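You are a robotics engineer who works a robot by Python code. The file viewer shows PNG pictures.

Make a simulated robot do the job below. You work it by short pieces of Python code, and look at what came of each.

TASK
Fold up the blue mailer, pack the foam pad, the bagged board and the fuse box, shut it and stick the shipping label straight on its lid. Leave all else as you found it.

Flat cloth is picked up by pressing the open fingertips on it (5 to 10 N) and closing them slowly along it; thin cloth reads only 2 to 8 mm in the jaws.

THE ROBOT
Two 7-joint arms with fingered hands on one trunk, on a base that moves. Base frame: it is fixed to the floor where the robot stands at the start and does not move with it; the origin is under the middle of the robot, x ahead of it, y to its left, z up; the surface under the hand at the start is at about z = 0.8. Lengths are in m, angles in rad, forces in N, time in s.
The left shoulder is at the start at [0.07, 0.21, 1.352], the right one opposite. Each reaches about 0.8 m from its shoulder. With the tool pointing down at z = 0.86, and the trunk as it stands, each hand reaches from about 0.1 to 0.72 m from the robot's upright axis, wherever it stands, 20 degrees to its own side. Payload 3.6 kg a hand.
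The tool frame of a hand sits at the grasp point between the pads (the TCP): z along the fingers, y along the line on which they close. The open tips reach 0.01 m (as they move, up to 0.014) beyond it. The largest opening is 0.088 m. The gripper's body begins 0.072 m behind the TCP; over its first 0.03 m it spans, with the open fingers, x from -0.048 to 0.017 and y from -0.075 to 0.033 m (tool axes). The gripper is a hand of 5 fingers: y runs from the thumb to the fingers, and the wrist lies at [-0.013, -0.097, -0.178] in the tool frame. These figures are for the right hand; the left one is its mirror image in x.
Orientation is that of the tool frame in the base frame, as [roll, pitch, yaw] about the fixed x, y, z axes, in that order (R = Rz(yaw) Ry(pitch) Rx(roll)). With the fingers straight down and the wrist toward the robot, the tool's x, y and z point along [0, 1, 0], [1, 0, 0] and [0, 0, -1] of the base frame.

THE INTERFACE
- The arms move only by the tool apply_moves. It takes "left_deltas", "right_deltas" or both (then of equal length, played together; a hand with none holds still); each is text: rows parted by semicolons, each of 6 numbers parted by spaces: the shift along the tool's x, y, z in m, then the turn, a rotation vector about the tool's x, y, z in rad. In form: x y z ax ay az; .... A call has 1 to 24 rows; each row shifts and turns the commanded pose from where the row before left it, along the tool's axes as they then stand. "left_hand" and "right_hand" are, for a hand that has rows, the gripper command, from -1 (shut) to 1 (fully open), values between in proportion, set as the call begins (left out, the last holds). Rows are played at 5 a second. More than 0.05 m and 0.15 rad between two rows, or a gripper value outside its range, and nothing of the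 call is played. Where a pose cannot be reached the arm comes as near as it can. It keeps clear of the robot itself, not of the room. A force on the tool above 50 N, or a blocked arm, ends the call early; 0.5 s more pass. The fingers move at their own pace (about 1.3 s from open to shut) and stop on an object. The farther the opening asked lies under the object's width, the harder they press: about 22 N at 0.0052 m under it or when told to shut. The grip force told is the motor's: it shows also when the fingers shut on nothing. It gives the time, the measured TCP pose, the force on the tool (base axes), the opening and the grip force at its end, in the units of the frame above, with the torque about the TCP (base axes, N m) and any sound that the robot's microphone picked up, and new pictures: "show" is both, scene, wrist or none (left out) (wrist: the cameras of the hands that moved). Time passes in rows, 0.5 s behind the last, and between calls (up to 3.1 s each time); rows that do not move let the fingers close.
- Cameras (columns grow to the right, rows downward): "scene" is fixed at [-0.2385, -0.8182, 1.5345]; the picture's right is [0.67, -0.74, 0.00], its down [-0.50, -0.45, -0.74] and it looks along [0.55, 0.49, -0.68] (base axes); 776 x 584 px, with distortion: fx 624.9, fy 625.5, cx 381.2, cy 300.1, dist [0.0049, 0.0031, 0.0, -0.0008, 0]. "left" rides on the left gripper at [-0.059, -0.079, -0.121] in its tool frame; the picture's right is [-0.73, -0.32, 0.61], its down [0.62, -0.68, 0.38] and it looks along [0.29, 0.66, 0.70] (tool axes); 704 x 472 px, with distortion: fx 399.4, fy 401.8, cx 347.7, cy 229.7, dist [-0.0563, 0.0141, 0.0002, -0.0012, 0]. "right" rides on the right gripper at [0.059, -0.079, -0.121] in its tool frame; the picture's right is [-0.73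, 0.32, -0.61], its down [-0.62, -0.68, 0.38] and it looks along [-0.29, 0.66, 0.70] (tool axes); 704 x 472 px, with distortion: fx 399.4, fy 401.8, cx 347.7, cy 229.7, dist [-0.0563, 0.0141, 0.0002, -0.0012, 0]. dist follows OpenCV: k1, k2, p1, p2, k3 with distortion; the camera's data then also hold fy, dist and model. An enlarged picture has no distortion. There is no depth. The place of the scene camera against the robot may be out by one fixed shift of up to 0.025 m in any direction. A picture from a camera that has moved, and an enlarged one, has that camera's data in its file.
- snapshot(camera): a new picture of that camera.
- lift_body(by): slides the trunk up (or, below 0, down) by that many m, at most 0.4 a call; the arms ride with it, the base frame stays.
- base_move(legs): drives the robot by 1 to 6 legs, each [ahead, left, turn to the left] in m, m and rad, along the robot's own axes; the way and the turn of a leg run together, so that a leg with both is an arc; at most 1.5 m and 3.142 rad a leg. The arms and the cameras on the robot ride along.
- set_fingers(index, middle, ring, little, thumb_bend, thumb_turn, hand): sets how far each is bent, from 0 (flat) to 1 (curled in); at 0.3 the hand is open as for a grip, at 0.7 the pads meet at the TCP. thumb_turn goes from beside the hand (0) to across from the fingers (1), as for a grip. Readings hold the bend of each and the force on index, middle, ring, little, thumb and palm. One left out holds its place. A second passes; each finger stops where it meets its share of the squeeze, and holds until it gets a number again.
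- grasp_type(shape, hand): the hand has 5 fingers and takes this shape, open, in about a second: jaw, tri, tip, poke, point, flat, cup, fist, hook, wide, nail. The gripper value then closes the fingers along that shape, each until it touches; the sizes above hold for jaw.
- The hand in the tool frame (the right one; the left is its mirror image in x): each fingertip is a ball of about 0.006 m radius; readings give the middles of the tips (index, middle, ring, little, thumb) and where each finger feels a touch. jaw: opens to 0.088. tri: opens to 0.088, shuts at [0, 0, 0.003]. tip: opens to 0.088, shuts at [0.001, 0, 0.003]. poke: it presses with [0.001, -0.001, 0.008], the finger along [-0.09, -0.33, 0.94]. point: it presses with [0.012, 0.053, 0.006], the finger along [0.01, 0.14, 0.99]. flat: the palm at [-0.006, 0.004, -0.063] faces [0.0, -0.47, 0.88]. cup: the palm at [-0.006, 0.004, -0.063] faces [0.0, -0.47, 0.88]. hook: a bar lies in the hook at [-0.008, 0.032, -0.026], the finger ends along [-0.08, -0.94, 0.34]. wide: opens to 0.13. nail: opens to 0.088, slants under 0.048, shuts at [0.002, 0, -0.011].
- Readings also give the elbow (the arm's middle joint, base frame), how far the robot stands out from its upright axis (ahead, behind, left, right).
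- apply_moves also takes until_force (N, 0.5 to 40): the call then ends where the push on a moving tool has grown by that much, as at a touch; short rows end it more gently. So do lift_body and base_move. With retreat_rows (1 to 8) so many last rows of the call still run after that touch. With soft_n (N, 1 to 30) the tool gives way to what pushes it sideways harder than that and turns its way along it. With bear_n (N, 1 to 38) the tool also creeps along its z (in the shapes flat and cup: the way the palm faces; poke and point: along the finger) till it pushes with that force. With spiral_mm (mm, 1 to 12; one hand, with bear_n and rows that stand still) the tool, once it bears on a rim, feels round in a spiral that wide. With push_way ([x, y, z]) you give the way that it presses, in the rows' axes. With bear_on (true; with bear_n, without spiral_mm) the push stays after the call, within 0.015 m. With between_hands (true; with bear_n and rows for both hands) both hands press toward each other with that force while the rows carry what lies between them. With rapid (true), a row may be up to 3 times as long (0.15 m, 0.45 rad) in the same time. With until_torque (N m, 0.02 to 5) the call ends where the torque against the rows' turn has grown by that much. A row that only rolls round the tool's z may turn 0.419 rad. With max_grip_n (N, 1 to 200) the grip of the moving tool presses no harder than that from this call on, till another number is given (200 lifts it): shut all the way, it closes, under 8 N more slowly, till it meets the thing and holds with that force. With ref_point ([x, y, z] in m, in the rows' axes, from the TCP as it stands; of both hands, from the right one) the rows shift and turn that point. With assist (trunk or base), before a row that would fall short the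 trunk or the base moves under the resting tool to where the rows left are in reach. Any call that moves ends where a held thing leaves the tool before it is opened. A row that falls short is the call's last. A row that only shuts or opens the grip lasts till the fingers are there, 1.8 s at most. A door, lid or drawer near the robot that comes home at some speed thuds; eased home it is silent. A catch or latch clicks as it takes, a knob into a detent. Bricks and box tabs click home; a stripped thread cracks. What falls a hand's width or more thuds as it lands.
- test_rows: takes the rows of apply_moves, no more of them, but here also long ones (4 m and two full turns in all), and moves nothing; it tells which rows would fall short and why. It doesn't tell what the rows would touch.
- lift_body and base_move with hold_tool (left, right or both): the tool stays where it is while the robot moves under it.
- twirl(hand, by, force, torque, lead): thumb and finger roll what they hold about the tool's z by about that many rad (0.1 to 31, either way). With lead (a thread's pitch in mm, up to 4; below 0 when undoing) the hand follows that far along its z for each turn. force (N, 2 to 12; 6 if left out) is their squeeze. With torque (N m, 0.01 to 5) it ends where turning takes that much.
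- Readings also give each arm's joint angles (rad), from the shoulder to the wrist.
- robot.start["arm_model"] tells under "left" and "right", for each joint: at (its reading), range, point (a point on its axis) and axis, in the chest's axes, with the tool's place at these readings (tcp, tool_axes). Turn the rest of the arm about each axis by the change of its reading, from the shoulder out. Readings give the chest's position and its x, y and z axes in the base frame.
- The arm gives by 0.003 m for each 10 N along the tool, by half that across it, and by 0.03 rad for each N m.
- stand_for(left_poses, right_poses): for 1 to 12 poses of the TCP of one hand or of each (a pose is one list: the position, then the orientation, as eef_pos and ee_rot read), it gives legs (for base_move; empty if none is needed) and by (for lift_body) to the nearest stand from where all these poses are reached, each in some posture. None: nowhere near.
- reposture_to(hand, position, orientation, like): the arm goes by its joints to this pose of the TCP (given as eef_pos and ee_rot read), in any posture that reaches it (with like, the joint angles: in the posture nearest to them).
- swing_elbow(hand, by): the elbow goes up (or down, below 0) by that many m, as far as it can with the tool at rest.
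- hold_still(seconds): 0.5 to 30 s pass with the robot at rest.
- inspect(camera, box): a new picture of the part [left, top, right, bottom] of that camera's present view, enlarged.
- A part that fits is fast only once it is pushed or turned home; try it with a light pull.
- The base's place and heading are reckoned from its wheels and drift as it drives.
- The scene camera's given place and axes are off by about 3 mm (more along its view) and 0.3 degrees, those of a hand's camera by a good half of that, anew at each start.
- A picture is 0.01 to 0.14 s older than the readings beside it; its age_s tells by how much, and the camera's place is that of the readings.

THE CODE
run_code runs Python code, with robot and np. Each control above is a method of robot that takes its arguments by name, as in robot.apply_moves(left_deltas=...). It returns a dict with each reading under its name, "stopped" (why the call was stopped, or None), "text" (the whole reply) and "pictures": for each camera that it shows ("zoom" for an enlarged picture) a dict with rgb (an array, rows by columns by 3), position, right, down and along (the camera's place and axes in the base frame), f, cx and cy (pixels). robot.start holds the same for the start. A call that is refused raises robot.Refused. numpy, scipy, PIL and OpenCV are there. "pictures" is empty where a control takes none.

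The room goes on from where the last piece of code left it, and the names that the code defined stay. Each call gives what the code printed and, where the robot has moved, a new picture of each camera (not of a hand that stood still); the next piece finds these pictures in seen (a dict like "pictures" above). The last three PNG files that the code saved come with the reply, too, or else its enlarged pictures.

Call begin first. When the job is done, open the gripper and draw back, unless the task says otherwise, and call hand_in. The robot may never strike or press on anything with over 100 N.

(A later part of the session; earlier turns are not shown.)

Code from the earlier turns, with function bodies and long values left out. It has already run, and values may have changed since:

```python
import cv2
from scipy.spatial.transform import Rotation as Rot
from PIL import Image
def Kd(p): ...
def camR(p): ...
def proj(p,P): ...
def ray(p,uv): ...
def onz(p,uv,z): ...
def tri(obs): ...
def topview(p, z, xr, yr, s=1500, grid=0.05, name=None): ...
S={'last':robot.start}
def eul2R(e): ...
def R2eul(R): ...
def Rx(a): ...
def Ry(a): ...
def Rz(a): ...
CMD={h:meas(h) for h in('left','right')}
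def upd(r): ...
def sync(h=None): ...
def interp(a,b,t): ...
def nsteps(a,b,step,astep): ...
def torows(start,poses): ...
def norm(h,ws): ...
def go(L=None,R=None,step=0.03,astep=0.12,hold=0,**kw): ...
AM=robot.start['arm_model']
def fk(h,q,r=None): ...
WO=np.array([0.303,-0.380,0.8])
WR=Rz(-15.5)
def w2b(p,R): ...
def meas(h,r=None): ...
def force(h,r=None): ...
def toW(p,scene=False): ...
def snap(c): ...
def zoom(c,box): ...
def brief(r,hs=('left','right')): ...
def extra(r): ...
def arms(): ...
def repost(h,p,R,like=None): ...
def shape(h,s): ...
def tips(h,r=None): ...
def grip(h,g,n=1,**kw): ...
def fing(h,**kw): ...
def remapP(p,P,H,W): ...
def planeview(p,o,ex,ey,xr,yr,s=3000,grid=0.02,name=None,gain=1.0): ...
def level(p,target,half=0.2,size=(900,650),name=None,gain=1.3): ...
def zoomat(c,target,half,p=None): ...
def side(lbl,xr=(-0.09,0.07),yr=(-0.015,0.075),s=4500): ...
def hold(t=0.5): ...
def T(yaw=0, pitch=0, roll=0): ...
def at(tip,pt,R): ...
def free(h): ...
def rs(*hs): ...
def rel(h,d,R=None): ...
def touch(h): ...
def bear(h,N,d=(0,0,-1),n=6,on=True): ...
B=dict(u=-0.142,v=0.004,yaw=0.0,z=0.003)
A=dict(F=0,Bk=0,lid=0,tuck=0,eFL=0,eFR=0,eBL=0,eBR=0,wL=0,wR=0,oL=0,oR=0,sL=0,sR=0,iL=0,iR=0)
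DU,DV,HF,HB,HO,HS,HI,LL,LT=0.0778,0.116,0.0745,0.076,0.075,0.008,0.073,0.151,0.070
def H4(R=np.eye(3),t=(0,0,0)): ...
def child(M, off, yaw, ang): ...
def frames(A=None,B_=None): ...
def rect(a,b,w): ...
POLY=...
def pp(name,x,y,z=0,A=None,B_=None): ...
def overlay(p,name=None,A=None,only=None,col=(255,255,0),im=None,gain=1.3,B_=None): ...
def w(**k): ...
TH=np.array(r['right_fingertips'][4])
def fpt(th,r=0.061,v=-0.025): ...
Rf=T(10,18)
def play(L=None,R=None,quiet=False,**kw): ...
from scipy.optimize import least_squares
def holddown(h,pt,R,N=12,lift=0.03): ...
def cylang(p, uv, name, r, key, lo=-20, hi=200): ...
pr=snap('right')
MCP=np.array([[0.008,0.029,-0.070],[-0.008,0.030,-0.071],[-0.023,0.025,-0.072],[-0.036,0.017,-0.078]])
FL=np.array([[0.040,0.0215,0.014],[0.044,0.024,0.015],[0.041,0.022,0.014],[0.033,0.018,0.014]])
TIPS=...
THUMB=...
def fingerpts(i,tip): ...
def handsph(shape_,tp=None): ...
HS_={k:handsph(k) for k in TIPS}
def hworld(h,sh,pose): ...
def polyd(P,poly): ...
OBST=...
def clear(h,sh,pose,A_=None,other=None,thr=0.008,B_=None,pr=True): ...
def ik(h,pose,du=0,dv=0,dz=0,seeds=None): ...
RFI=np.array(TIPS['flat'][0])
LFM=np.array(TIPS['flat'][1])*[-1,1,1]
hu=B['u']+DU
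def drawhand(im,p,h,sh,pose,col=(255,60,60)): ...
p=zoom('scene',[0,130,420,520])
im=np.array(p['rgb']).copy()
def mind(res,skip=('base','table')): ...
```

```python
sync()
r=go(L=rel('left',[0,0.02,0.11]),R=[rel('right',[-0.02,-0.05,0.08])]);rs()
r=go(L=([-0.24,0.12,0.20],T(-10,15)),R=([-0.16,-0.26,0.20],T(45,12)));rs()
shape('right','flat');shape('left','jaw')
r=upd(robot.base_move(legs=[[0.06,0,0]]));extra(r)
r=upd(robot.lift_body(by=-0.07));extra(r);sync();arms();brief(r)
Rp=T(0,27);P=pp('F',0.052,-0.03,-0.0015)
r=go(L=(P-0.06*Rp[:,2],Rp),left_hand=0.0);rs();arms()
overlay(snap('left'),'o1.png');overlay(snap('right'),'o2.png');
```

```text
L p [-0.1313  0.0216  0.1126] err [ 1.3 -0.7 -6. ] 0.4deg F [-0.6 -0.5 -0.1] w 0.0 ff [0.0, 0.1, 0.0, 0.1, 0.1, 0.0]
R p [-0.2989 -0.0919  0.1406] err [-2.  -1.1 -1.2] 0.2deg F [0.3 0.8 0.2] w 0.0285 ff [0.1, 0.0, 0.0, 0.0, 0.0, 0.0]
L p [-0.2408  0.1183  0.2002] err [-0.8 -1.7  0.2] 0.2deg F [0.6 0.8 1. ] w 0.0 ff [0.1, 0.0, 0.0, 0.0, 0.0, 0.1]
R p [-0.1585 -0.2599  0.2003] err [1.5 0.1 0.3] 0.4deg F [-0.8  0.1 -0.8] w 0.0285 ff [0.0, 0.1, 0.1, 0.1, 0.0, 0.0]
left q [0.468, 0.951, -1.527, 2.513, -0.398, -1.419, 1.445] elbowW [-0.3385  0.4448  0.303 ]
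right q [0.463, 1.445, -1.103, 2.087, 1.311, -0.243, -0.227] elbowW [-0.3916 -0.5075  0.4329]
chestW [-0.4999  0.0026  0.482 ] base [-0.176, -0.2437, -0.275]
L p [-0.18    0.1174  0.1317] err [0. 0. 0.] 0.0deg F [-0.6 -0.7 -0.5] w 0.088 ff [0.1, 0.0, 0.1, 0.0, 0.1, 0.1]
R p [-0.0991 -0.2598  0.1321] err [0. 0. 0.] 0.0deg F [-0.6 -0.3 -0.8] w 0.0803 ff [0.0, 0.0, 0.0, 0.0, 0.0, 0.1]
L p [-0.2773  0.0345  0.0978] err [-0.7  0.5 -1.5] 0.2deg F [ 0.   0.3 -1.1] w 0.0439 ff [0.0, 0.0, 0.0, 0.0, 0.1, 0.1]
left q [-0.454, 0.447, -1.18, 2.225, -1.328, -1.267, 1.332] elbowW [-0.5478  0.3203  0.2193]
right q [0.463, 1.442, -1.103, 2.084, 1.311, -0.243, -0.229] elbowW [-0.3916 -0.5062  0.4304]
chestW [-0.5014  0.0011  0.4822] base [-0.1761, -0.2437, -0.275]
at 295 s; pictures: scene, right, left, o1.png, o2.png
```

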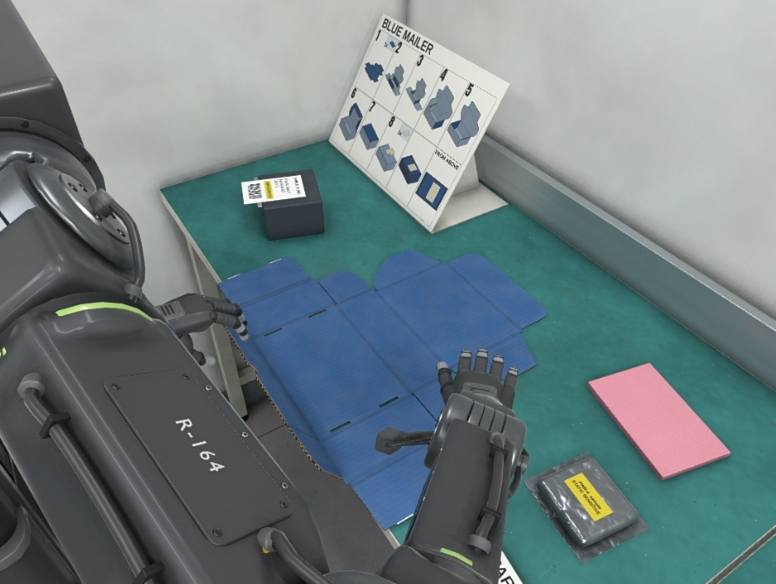

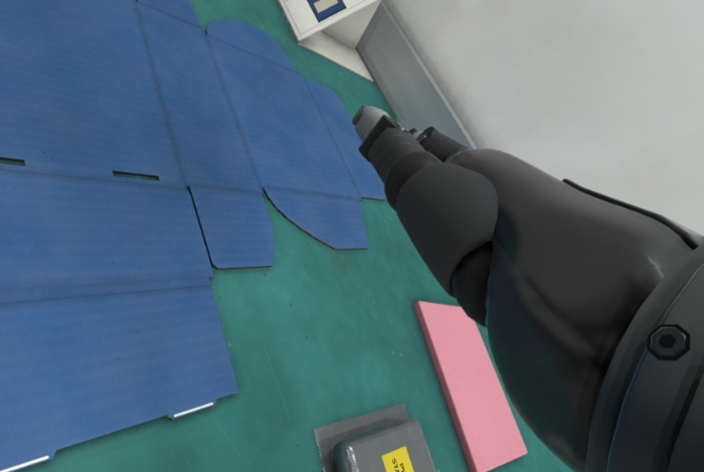

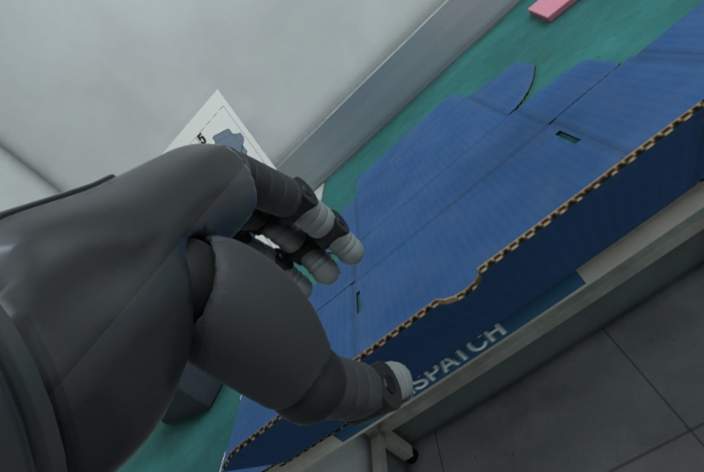

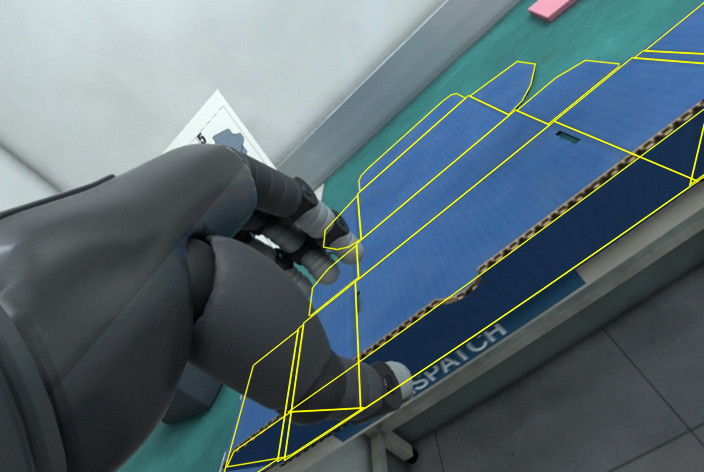

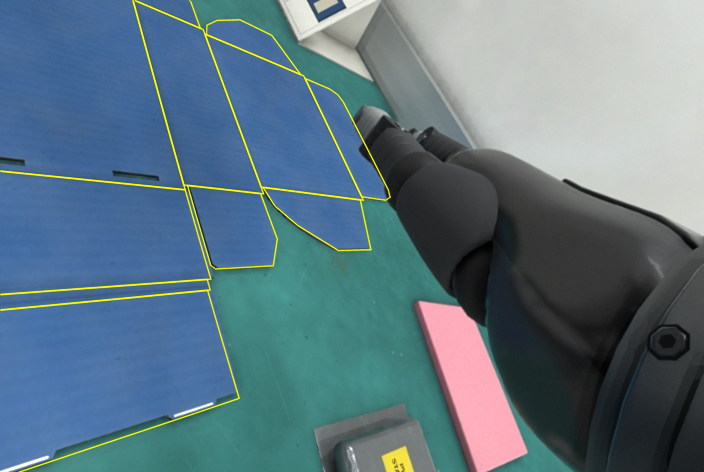

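```python
r=go(L=(P,Rp),step=0.01,until_force=4)
r=grip('left',-1,6,max_grip_n=10)
piv=np.array([0.233,0,0.0]);pose0=(CMD['left'][0].copy(),CMD['left'][1].copy())
def tilt(a): return (piv+Ry(a)@(pose0[0]-piv),Ry(a)@pose0[1])
r=go(L=[tilt(a) for a in(2,4,6,8,9)],step=0.008)
Rs=T(72,15)
r=go(R=[at(RFI,[hu+0.15,-0.19,0.10],Rs)]);rs('right')
r=go(R=[at(RFI,[hu+0.15,-0.19,0.03],Rs)],step=0.015);rs('right');arms();print(tips('right'))
clear('right','flat',meas('right'),thr=0.02)
p=zoom('scene',[170,200,620,540])
```

```text
L p [-0.2496  0.0349  0.046 ] err [-0.2  0.9  0.2] 0.3deg F [0.9 0.9 0.5] w 0.0439 ff [0.0, 0.1, 0.1, 0.0, 0.0, 0.1]
L p [-0.2495  0.0346  0.046 ] err [-0.1  0.6  0.2] 0.3deg F [0.7 0.3 0.4] w 0.0001 ff [5.4, 2.3, 1.8, 1.1, 10.1, 0.0]
L p [-0.2362  0.0342  0.1202] err [ 0.   0.2 -0.5] 0.2deg F [ 0.4  0.7 -0.5] w 0.0001 ff [5.0, 1.6, 1.5, 1.0, 9.3, 0.0]
R p [ 0.0713 -0.2639  0.0603] err [-1.  -1.8  0.7] 0.2deg F [-0.7  0.6  0.3] w 0.0803 ff [0.0, 0.1, 0.0, 0.0, 0.0, 0.0]
  >> right hand out of reach, approached as far as the arm can: row 4 (row 4: the arm is stretched; short by 0.013 m and 0.0 rad)
R p [ 0.0719 -0.2619  0.0147] err [-0.5  0.2 25.1] 0.0deg F [ 0.1 -0.2 -0.5] w 0.0803 ff [0.0, 0.1, 0.0, 0.1, 0.0, 0.0]
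left q [-0.532, 0.258, -0.92, 2.368, -0.998, -1.183, 0.89] elbowW [-0.5694  0.2684  0.2124]
right q [0.908, 0.41, -0.918, 0.227, 2.082, -1.23, -1.962] elbowW [-0.1918 -0.3092  0.3144]
chestW [-0.4998  0.0035  0.4808] base [-0.176, -0.2437, -0.275]
[[ 0.0844 -0.1893  0.0563]
 [ 0.1062 -0.1872  0.0532]
 [ 0.1213 -0.2004  0.0571]
 [ 0.1321 -0.2257  0.0604]
 [ 0.0504 -0.218   0.0657]]
right flat |
at 307 s; pictures: scene, right, left, 309_zoom.png
```

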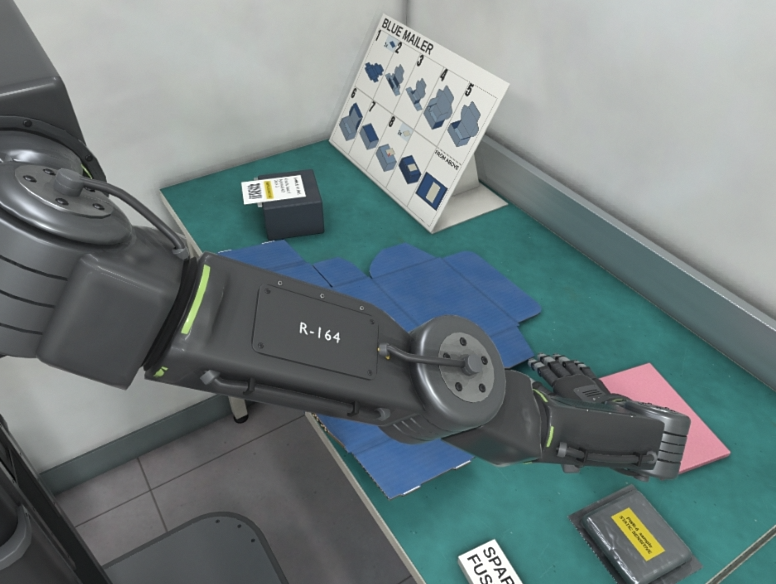

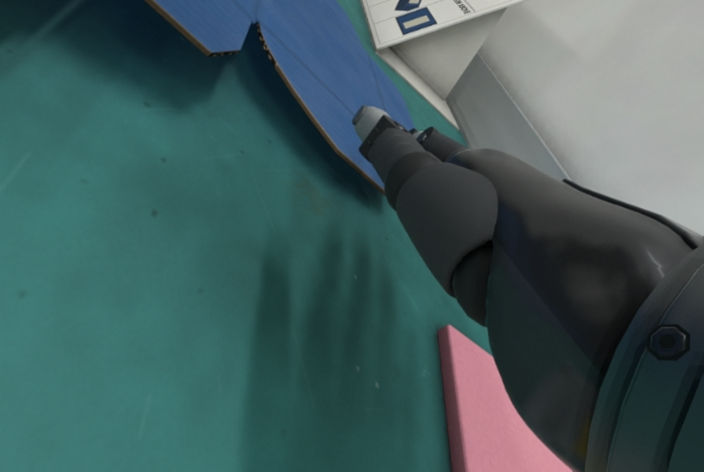

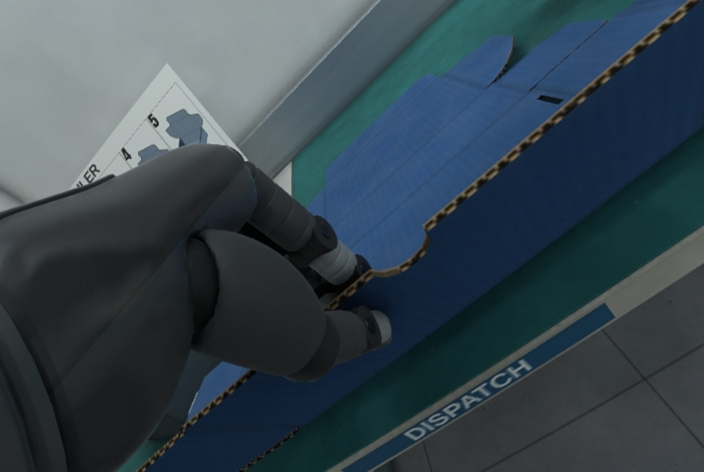

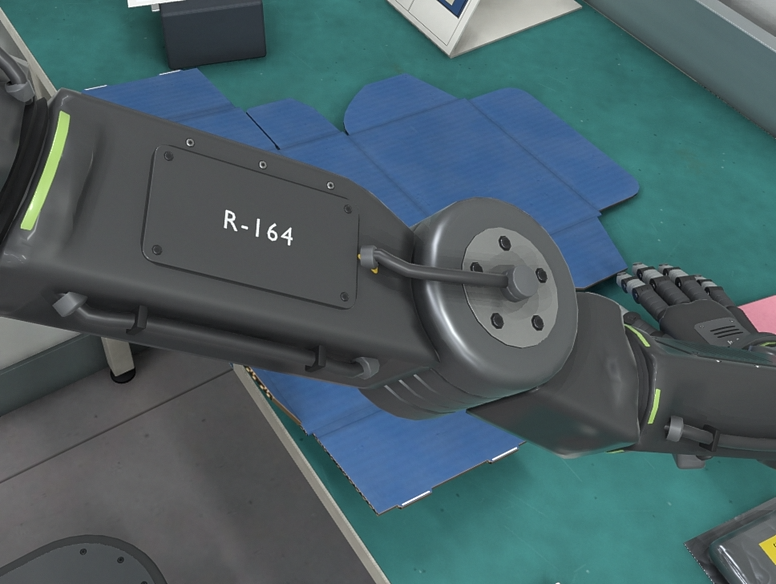

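```python
print(S['last']['text'])
p=zoom('scene',[480,380,776,584])
ps=snap('scene')
print(onz(ps,[[588,497],[638,535]],0.02))
C,r_,nm=hworld('right','flat',meas('right'))
for k in('cam','wrist','flange'): print(k,[C[i].round(3) for i in range(len(nm)) if nm[i]==k])
```

```text
time_s: 307.1
left_eef_pos: [0.0847, -0.2835, 0.9204]
left_ee_rot: [2.833, 0.003, 1.297]
left_wrist_force: [0.3, -0.5, -1.1]
left_wrist_torque: [0.01, 0.01, -0.03]
left_grip_width: 0.0001
left_gripper_force: 10.6
left_shape: jaw
left_bend: [0.7, 0.71, 0.71, 0.72, 0.69, 1.0]
left_finger forces: [6.2, 1.3, 1.3, 0.9, 9.7, 0.1]
left_fingertips: [[-0.0066, 0.0024, 0.0037], [0.0095, 0.0044, 0.0033], [0.0223, 0.0032, 0.0002], [0.0351, 0.0011, -0.0099], [-0.0013, -0.0085, 0.0031]]
left_touch: [[-0.006, -0.0013, 0.0035], [0.009, -0.0006, 0.0031], [0.0225, -0.0017, 0.0002], [0.0352, -0.0025, -0.0094], [-0.0009, -0.004, 0.0027]]
left_joint angles: [-0.532, 0.258, -0.92, 2.368, -0.998, -1.183, 0.89]
left_elbow: [-0.174, 0.0308, 1.0124]
right_eef_pos: [0.3023, -0.6516, 0.8147]
right_ee_rot: [2.879, 0.0, 2.557]
right_wrist_force: [0.0, -0.2, -0.5]
right_wrist_torque: [0.03, -0.03, 0.01]
right_grip_width: 0.0803
right_gripper_force: 0.1
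right_shape: flat
right_bend: [0.0, 0.0, 0.01, 0.01, 0.7, 0.0]
right_finger forces: [0.0, 0.1, 0.0, 0.1, 0.0, 0.0]
right_fingertips: [[0.0106, 0.0812, -0.0212], [-0.0095, 0.0888, -0.016], [-0.028, 0.0823, -0.0218], [-0.0461, 0.0631, -0.0304], [0.034, 0.0471, -0.0401]]
right_joint angles: [0.908, 0.41, -0.918, 0.227, 2.082, -1.23, -1.962]
right_elbow: [0.0355, -0.6267, 1.1144]
right hand out of reach, approached as far as the arm can: row 4 (row 4: the arm is stretched; short by 0.013 m and 0.0 rad)
right joints allow a turn about the tool's z of: [0.0, 0.0]
trunk travel left (down, up): [-0.818, 0.122]
robot x, y, heading: [-0.176, -0.2437, -0.275]
stands out: [0.643, 0.267, 0.342, 0.461]
chest position: [-0.1777, -0.2431, 1.2808]
chest axes: [[0.9631, -0.2691, -0.0018], [0.2691, 0.9631, 0.0005], [0.0016, -0.0009, 1.0]]
stops so far: 1
[[ 0.0176 -0.3714  0.02  ]
 [ 0.0307 -0.4378  0.02  ]]
cam [array([-0.023, -0.352,  0.116])]
wrist [array([ 0.041, -0.399,  0.161])]
flange [array([ 0.059, -0.343,  0.115]), array([ 0.052, -0.365,  0.134])]
at 307 s; pictures: 311_zoom.png
```

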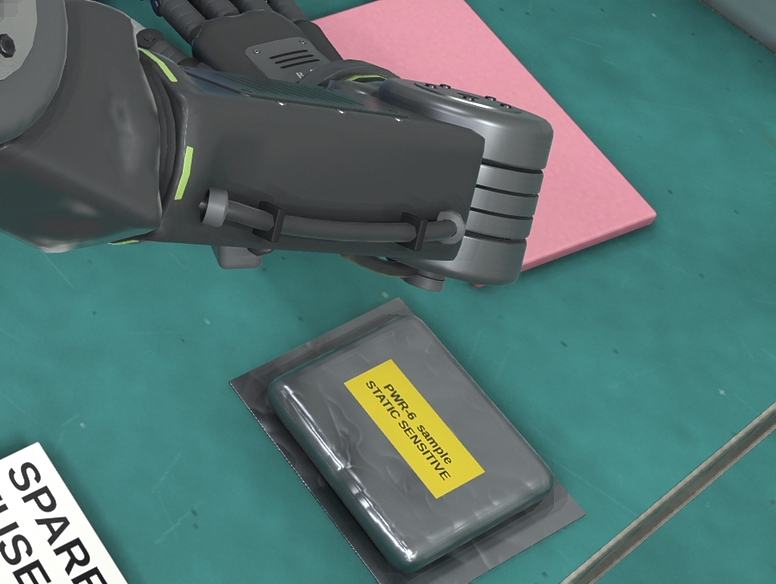

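```python
_frames=frames
def frames(A=None,B_=None):
    b=B_ or B;M=_frames(A,b)
    if b.get('tilt'):
        h=np.array([b['u']-DU,b['v'],b['z']]);X=H4(Ry(b['tilt']),h-Ry(b['tilt'])@h)
        M={k:X@m for k,m in M.items()}
    return M
def fit(obs,fa=(),fb=(),A0=None,B0=None,pr=True):
    # obs: (pic, panel, (x,y[,z]), pixel)
    A0=dict(A0 or A);B0=dict(B0 or B);B0.setdefault('tilt',0)
    sc=[1.]*len(fa)+[0.001 if k in('u','v','z') else 1. for k in fb]
    def mk(x):
        a=dict(A0);b=dict(B0)
        for k,d in zip(fa,x):a[k]=A0[k]+d
        for k,d,s in zip(fb,x[len(fa):],sc[len(fa):]):b[k]=B0[k]+d*s
        return a,b
    def res(x):
        a,b=mk(x);M=frames(a,b);o=[]
        for p,nm,xy,uv in obs:
            P=(M[nm]@np.array([xy[0],xy[1],xy[2] if len(xy)>2 else 0,1.]))[:3];o+=list(proj(p,[P])[0]-uv)
        return np.r_[o,0.02*x]
    s=least_squares(res,np.zeros(len(sc)),diff_step=None,x_scale=1.0);a,b=mk(s.x)
    if pr:print({k:round(a[k],1) for k in fa},{k:round(b[k],4) for k in fb},'res',s.fun[:2*len(obs)].round(0))
    return a,b
sync('right')
Rs=T(56,11)
r=go(R=[at(RFI,[hu+0.15,-0.195,0.06],Rs)],step=0.015);rs('right');arms()
BT=dict(B,u=B['u']+0.008,z=0.072,tilt=11);AT=w(Bk=5,lid=3)
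pr=snap('right');overlay(pr,'o2.png',A=AT,B_=BT);overlay(snap('left'),'o1.png',A=AT,B_=BT);
```

```text
R p [ 0.0514 -0.2635  0.0249] err [-0.2 -0.7  0.1] 0.3deg F [-0.4 -0.7  0. ] w 0.0803 ff [0.0, 0.0, 0.0, 0.0, 0.0, 0.0]
left q [-0.531, 0.258, -0.92, 2.367, -0.995, -1.183, 0.888] elbowW [-0.5694  0.2684  0.2124]
right q [0.66, 0.773, -0.979, 1.077, 1.951, -0.733, -1.307] elbowW [-0.2764 -0.4031  0.3058]
chestW [-0.5005  0.0027  0.4809] base [-0.1761, -0.2437, -0.275]
at 308 s; pictures: scene, right, o2.png, o1.png
```

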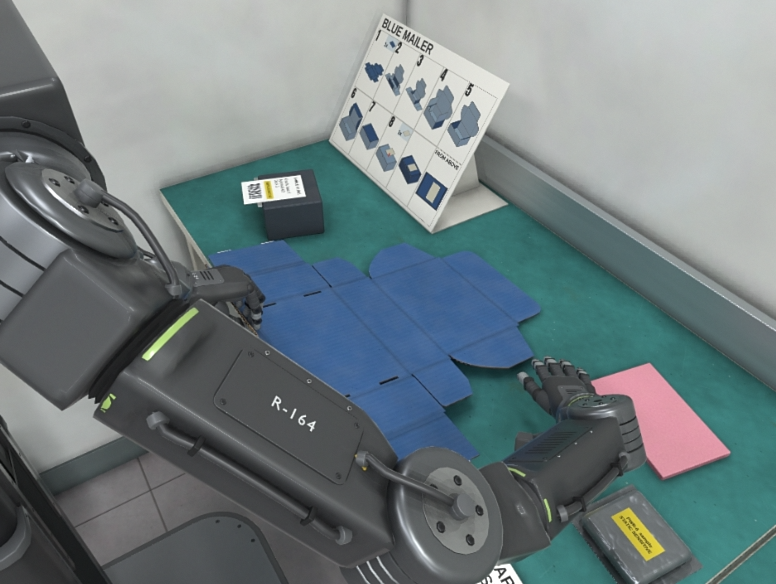

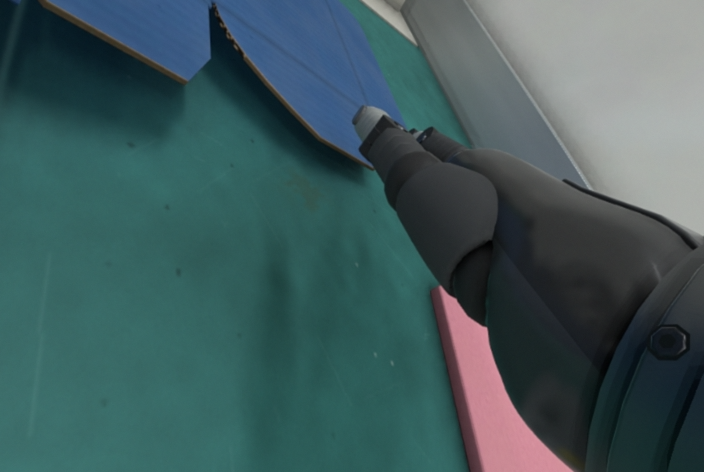

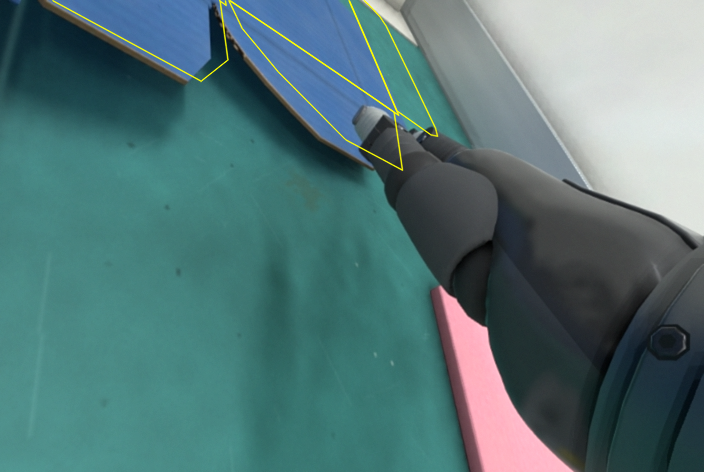

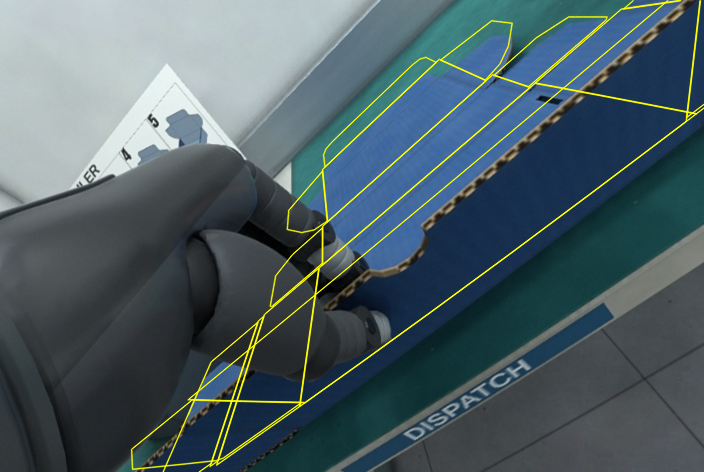

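```python
ps=snap('scene')
print(POLY['wR'],POLY['eBR'])
for nm,a,b in(('wing1',(320,138),(506,368)),('wing2',(374,166),(533,357)),('ear',(188,81),(471,397)),('lidc',(214,3),(452,359))):
    print(nm,tri([(pr,a),(ps,b)]))
```

```text
[(0, 0.002), (0.02, 0.008), (0.04, 0.027), (0.067, 0.068), (0.067, 0.121), (0, 0.145)] [(0, 0.003), (0.069, 0.003), (0.072, 0.006), (0.072, 0.058), (0.047, 0.0725), (0, 0.0725)]
wing1 (array([ 0.0761, -0.1563,  0.0176]), array([0.0032, 0.0032]))
wing2 (array([ 0.1219, -0.1615,  0.0183]), array([0.0009, 0.0009]))
ear (array([-0.0066, -0.1743,  0.0278]), array([0.0039, 0.0039]))
lidc (array([ 0.0103, -0.1059,  0.0304]), array([0.0018, 0.0018]))
at 308 s; pictures: none, as the robot has not moved
```

```python
r=go(L=[tilt(a) for a in(10,11.5)],step=0.008)
r=go(R=[at(RFI,[hu+0.145,-0.195,0.016],Rs)],step=0.01,until_force=3);rs('right');print(tips('right')[:,2])
r=go(R=rel('right',[0,0,-0.010]),step=0.002,until_force=1.5);print(tips('right')[:,2])
r=go(R=rel('right',[0,0,0.0015]),step=0.002)
r=go(R=rel('right',[0,0.05,0]),step=0.008,until_force=4);print(tips('right'))
p=snap('right')
Image.fromarray(p['rgb']).save('o1.png')
p=zoom('scene',[400,280,620,445])
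```

```text
>> left hand out of reach, approached as far as the arm can: row 4 (row 4: the arm would meet the robot's body; short by 0.003 m and 0.0 rad)
L p [-0.2308  0.0345  0.1376] err [-0.2  0.5 -3.4] 0.6deg F [-0.7  0.8 -0.1] w 0.0001 ff [5.8, 0.9, 1.5, 1.3, 9.5, 0.1]
R p [ 0.0486 -0.2616 -0.017 ] err [2.1 1.2 2.2] 0.3deg F [ 1.  -0.6 -0.4] w 0.0803 ff [0.0, 0.0, 0.0, 0.0, 0.0, 0.0]
[0.019  0.0153 0.0197 0.0245 0.0313]
R p [ 0.0477 -0.2617 -0.028 ] err [-0.9 -0.  -1. ] 0.2deg F [ 0.7 -0.5 -0.4] w 0.0803 ff [0.1, 0.2, 0.0, 0.0, 0.0, 0.0]
[0.0082 0.0045 0.0089 0.0137 0.0204]
R p [ 0.048  -0.2616 -0.0258] err [-0.5  0.1 -0.3] 0.2deg F [-0.   0.1 -0.3] w 0.0803 ff [0.0, 0.0, 0.0, 0.0, 0.1, 0.0]
R p [ 0.0476 -0.2108 -0.0261] err [-1.   0.9 -0.6] 0.6deg F [ 0.4 -0.1  0.2] w 0.0803 ff [0.1, 0.1, 0.1, 0.0, 0.0, 0.1]
[[ 0.0809 -0.1421  0.0104]
 [ 0.1023 -0.1464  0.0069]
 [ 0.1134 -0.1629  0.0114]
 [ 0.117  -0.19    0.0161]
 [ 0.0407 -0.1598  0.0223]]
at 317 s; pictures: scene, right, left, o1.png
```

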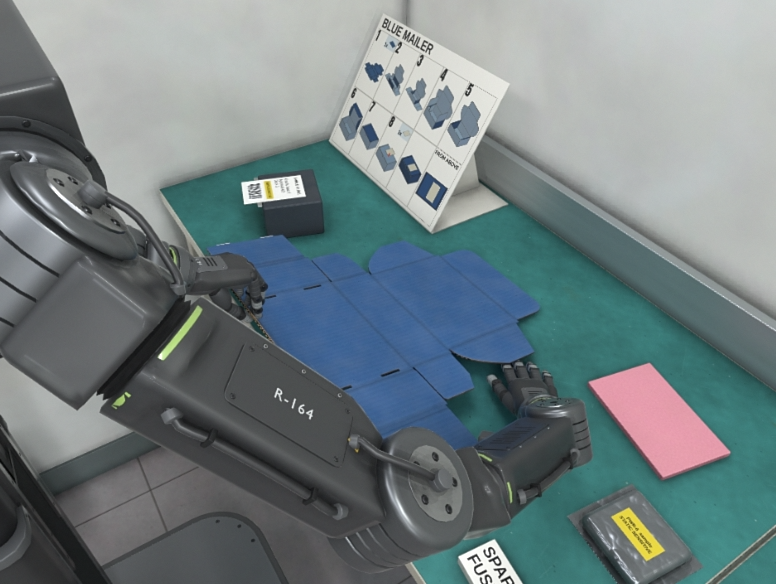

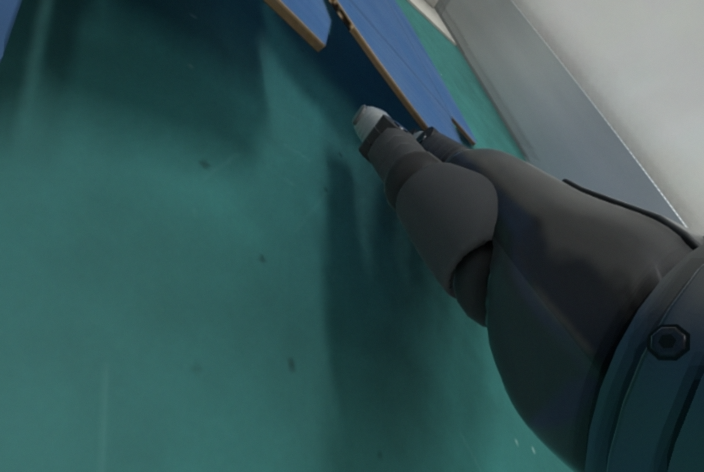

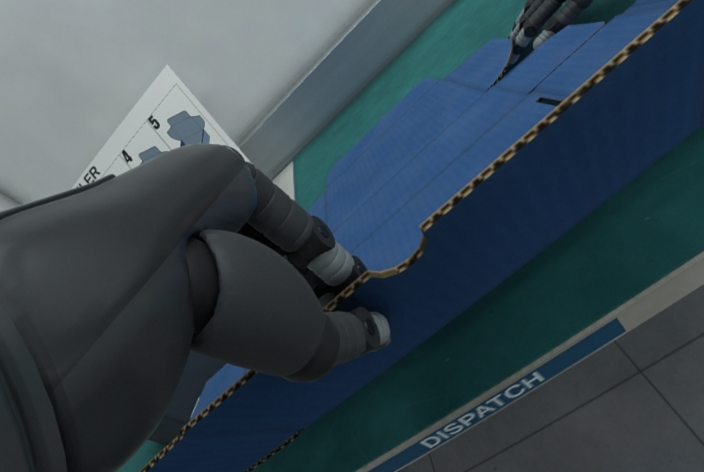

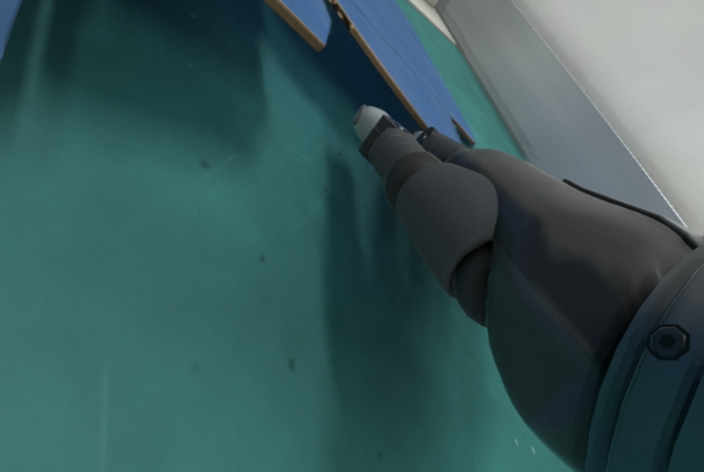

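```python
print(snap('right')['position'])
R0=CMD['right']
r=go(L=[tilt(a) for a in(9,7,5,3,0.3)],R=[(R0[0]+[0,d,0],R0[1]) for d in(0.004,0.012,0.02,0.02,0.02)],step=0.006)
r=grip('left',0.0,6,max_grip_n=200)
rs('left')
r=go(L=(CMD['left'][0]-0.05*CMD['left'][1][:,2]+[0,0.02,0.0],None),step=0.015);rs('left')
overlay(snap('left'),'o1.png',A=w(Bk=7));overlay(zoom('scene',[170,200,620,540]),'o2.png',A=w(Bk=7));arms()
```

```text
[-0.057  -0.2624  0.0758]
L p [-0.25   0.034  0.047] err [-0.9  0.  -1.3] 0.5deg F [-1.3 -0.8  3.4] w 0.0001 ff [8.7, 1.6, 1.3, 0.0, 10.1, 0.0]
R p [ 0.0484 -0.1907 -0.026 ] err [-0.2  0.9 -0.5] 0.6deg F [ 0.4 -0.3 -0.1] w 0.0803 ff [0.1, 0.0, 0.1, 0.0, 0.0, 0.1]
L p [-0.2503  0.0346  0.0474] err [-1.2  0.6 -0.9] 0.3deg F [ 0.5 -0.4  0.5] w 0.043 ff [0.1, 0.0, 0.0, 0.1, 0.0, 0.0]
L p [-0.2718  0.055   0.0899] err [ 1.2  0.4 -2.1] 0.0deg F [-0.6 -0.6 -0.7] w 0.043 ff [0.0, 0.0, 0.1, 0.0, 0.0, 0.1]
left q [-0.721, 0.363, -0.871, 2.241, -1.389, -0.944, 1.292] elbowW [-0.6124  0.3032  0.248 ]
right q [0.628, 0.597, -1.028, 0.981, 1.904, -0.604, -1.325] elbowW [-0.2623 -0.3559  0.2744]
chestW [-0.5016  0.0018  0.4828] base [-0.176, -0.2437, -0.275]
at 326 s; pictures: scene, right, left, o1.png, o2.png
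```

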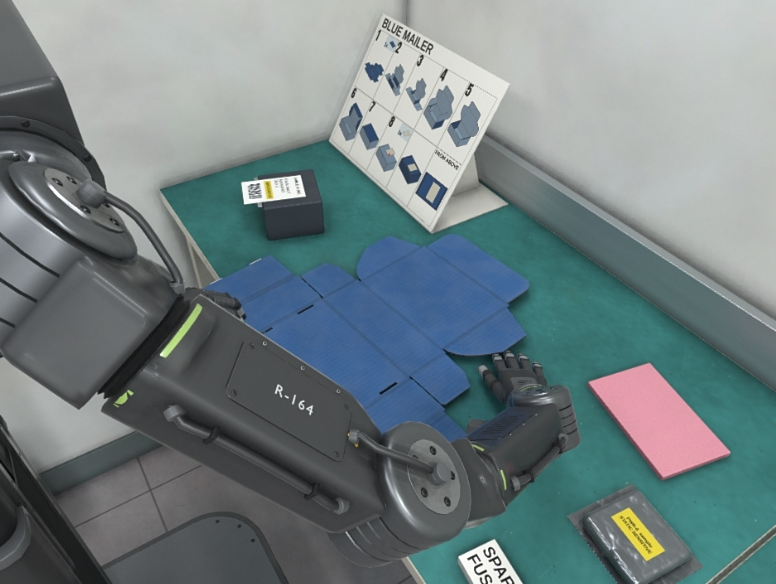

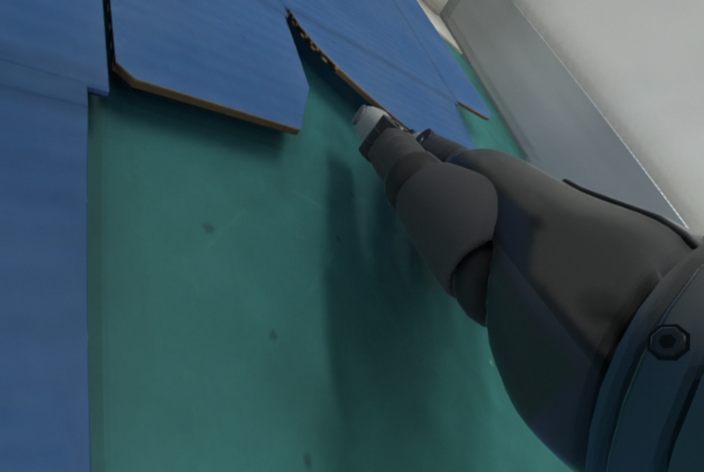

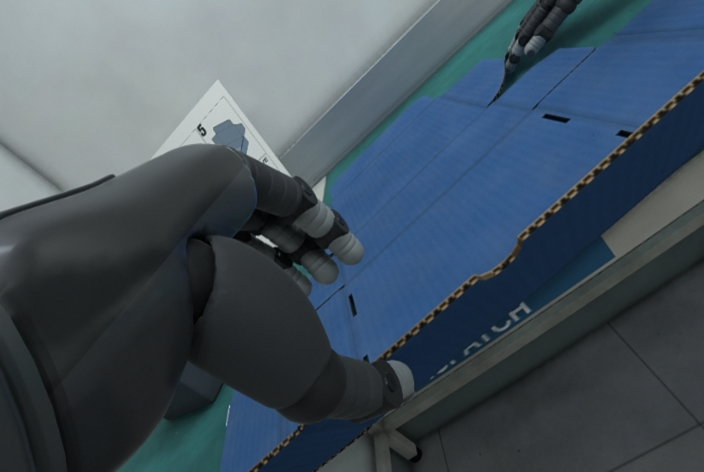

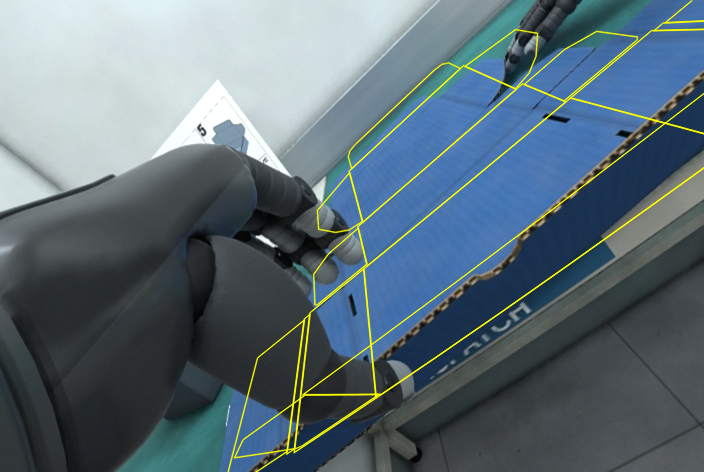

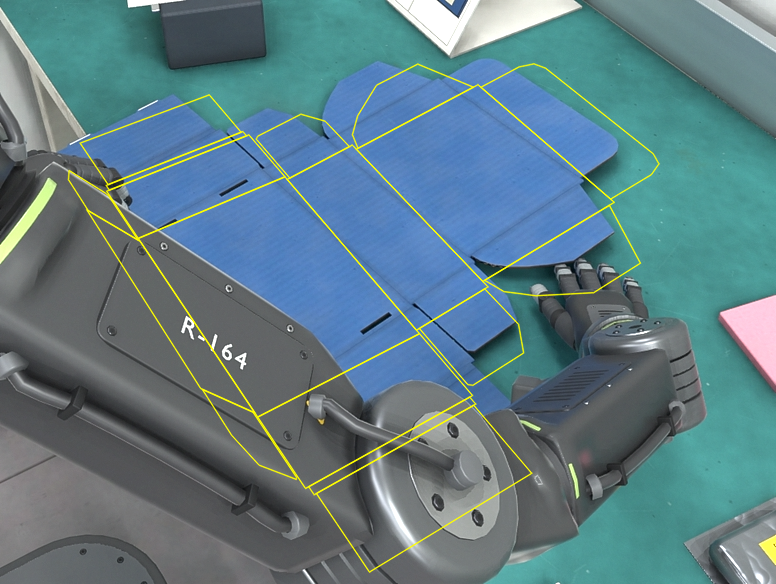

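```python
pz=zoom('scene',[170,200,620,540]);pl=snap('left');pr=snap('right')
SL=0.1095
_,B=fit([(pz,'base',(0.041,SL),(233,188)),(pz,'base',(0.041,-SL),(376,323)),(pl,'base',(0.041,-SL),(556,118)),(pl,'base',(0.041,SL),(352,305)),(pr,'oR',(HO,DU),(108,93))],fb=('u','v','yaw'))
A['Bk']=4
overlay(pz,'o2.png');overlay(pl,'o1.png');overlay(pr,'o3.png');print(tips('right'))
```

```text
{} {'u': np.float64(-0.1416), 'v': np.float64(0.0225), 'yaw': np.float64(7.0388)} res [-2. -2.  0. -2. -4. 11.  0.  4. -2.  7.]
[[ 0.0822 -0.1228  0.0099]
 [ 0.1036 -0.1271  0.0063]
 [ 0.1147 -0.1437  0.0108]
 [ 0.1182 -0.1708  0.0157]
 [ 0.042  -0.1404  0.0219]]
at 326 s; pictures: o2.png, o1.png, o3.png
```

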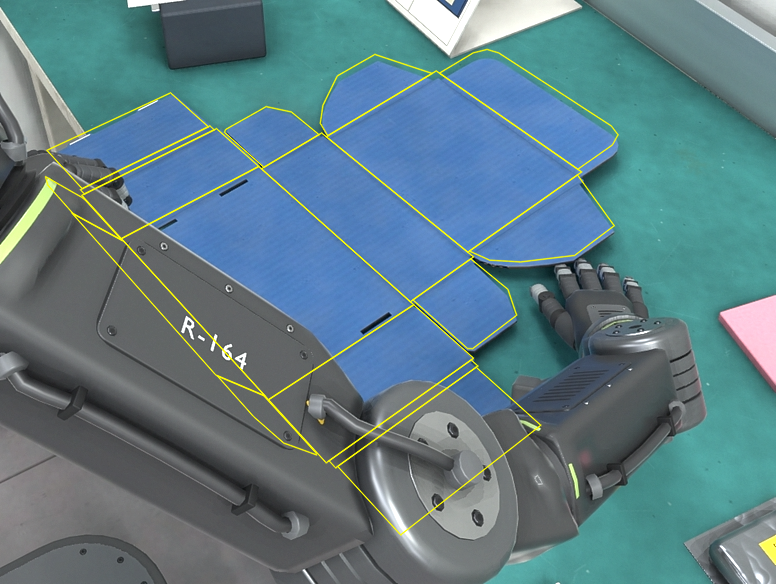

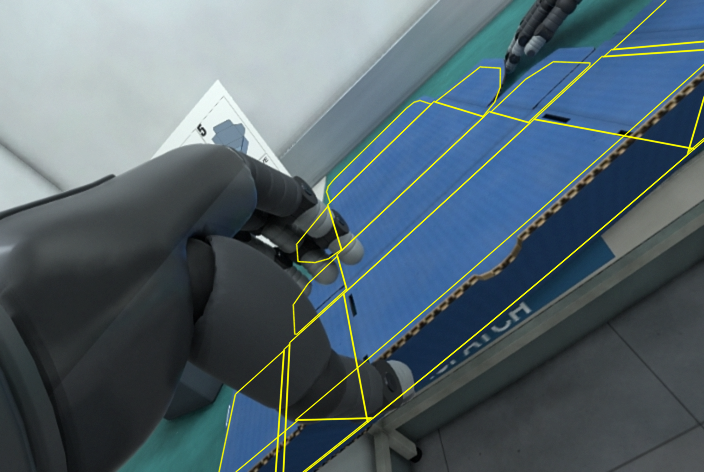

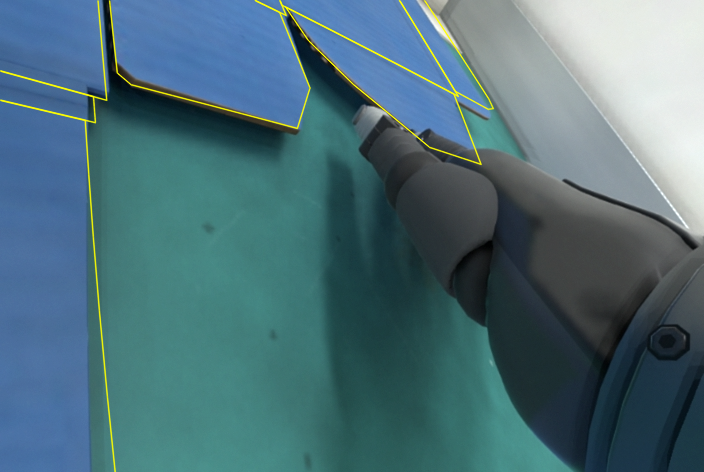

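```python
rs('left')
r=go(L=[rel('left',[0.02,0.02,0.05]),([-0.17,0.06,0.12],T(-50,5))],left_hand=1.0);rs('left')
Rh=T(-65,0.3)
r=go(L=([-0.145,0.02,0.025],Rh));rs('left');print(tips('left')[:,2])
r=go(L=rel('left',[0,0,-0.02]),step=0.002,until_force=3)
r=bear('left',12,n=6);print(tips('left'))
r=hold(2);brief(r);arms()
```

```text
L p [-0.1713  0.0598  0.1206] err [-1.3 -0.2  0.6] 0.2deg F [-0.7  1.  -0.2] w 0.0821 ff [0.0, 0.0, 0.0, 0.0, 0.0, 0.1]
L p [-0.1435  0.0195  0.024 ] err [ 1.5 -0.5 -1. ] 0.3deg F [-0.6 -0.7  0.3] w 0.0821 ff [0.0, 0.0, 0.0, 0.0, 0.0, 0.0]
[0.0219 0.0204 0.0246 0.0387 0.0228]
  STOP: stopped in row 9 (left hand): the force on the tool changed by as much as was asked; the commanded pose now li
L p [-0.1437  0.0193  0.0126] err [0. 0. 0.] 0.0deg F [-0.4 -0.   1.7] w 0.0821 ff [0.0, 1.4, 0.0, 0.0, 0.0, 0.0]
L p [-0.1436  0.0186  0.0108] err [ 0.1 -0.7 -1.8] 1.2deg F [-1.  3. 13.] w 0.0815 ff [0.0, 12.7, 0.1, 0.1, 0.5, 0.0]
[[-0.1269 -0.0283  0.0099]
 [-0.1144 -0.0229  0.0091]
 [-0.1021 -0.0178  0.0127]
 [-0.0912 -0.0082  0.0268]
 [-0.165   0.064   0.0084]]
L p [-0.1439  0.0184  0.0112] err [-0.2 -0.9 -1.4] 0.9deg F [-1.9  3.5 11.2] w 0.0834 ff [0.0, 11.1, 0.0, 0.0, 0.4, 0.0]
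R p [ 0.0488 -0.1899 -0.0248] err [0.2 1.8 0.7] 0.5deg F [ 0.7 -1.  -1.2] w 0.0 ff [0.6, 0.0, 0.1, 0.1, 0.0, 0.1]
left q [0.291, 0.565, -1.044, 1.873, 0.609, -0.86, -0.136] elbowW [-0.3403  0.3574  0.2256]
right q [0.627, 0.6, -1.031, 0.99, 1.901, -0.6, -1.319] elbowW [-0.2643 -0.3585  0.2744]
chestW [-0.5011  0.0036  0.4829] base [-0.176, -0.2437, -0.275]
at 337 s; pictures: scene, left
```

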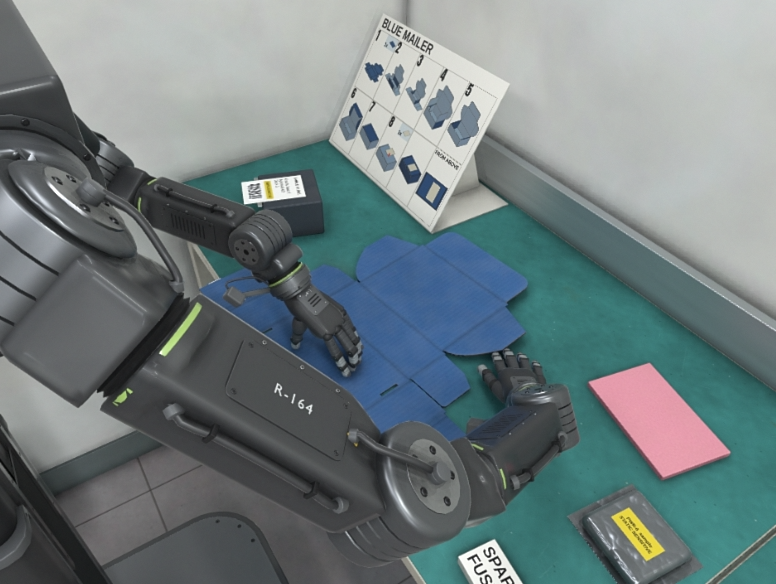

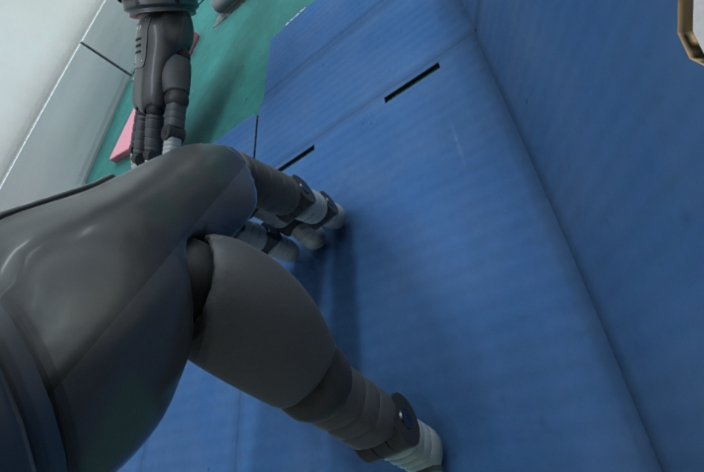

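```python
LJM=np.array(TIPS['jaw'][1])*[-1,1,1]
sync('left');pm=CMD['left'][0]+CMD['left'][1]@LJM
R2=CMD['left'][1]@Rot.from_rotvec([np.radians(-3),0,0]).as_matrix()
print((R2@[0,-0.05,0])[2],(CMD['left'][1]@[0,-0.05,0])[2])
r=go(L=at(LJM,pm,R2),astep=0.012,hold=3,bear_n=12,bear_on=True,push_way=[0,0,1.]);print(tips('left')[:,2])
rs('right')
r=go(R=rel('right',[0,0.012,0.003]),step=0.004);print(touch('right'))
r=go(R=rel('right',[0,0.012,0.004]),step=0.004);print(touch('right'))
overlay(zoom('scene',[330,220,620,440]),'o2.png',A=w(Bk=8));
```

```text
-0.0036941665977072895 -0.001079522337467533
L p [-0.145   0.0205  0.0115] err [-1.1  2.1  2.9] 2.0deg F [ 0.3  0.8 12.8] w 0.0805 ff [0.1, 0.1, 0.1, 0.1, 12.9, 0.1]
[0.0112 0.0105 0.014  0.0279 0.0084]
R p [ 0.0481 -0.179  -0.0215] err [-0.5  0.7  1. ] 0.6deg F [ 0.3 -3.2 -1. ] w 0.0 ff [2.1, 0.1, 0.0, 0.1, 0.0, 0.0]
right_touch: [[0.0123, 0.0852, -0.0233], -, -, -, -]
R p [ 0.0488 -0.1671 -0.0194] err [ 0.3  0.5 -0.9] 0.5deg F [ 0.1 -2.3 -0.7] w 0.0 ff [2.6, 0.1, 0.1, 0.0, 0.1, 0.0]
right_touch: [[0.014, 0.0848, -0.0219], -, -, -, -]
at 343 s; pictures: scene, right, left, o2.png
```

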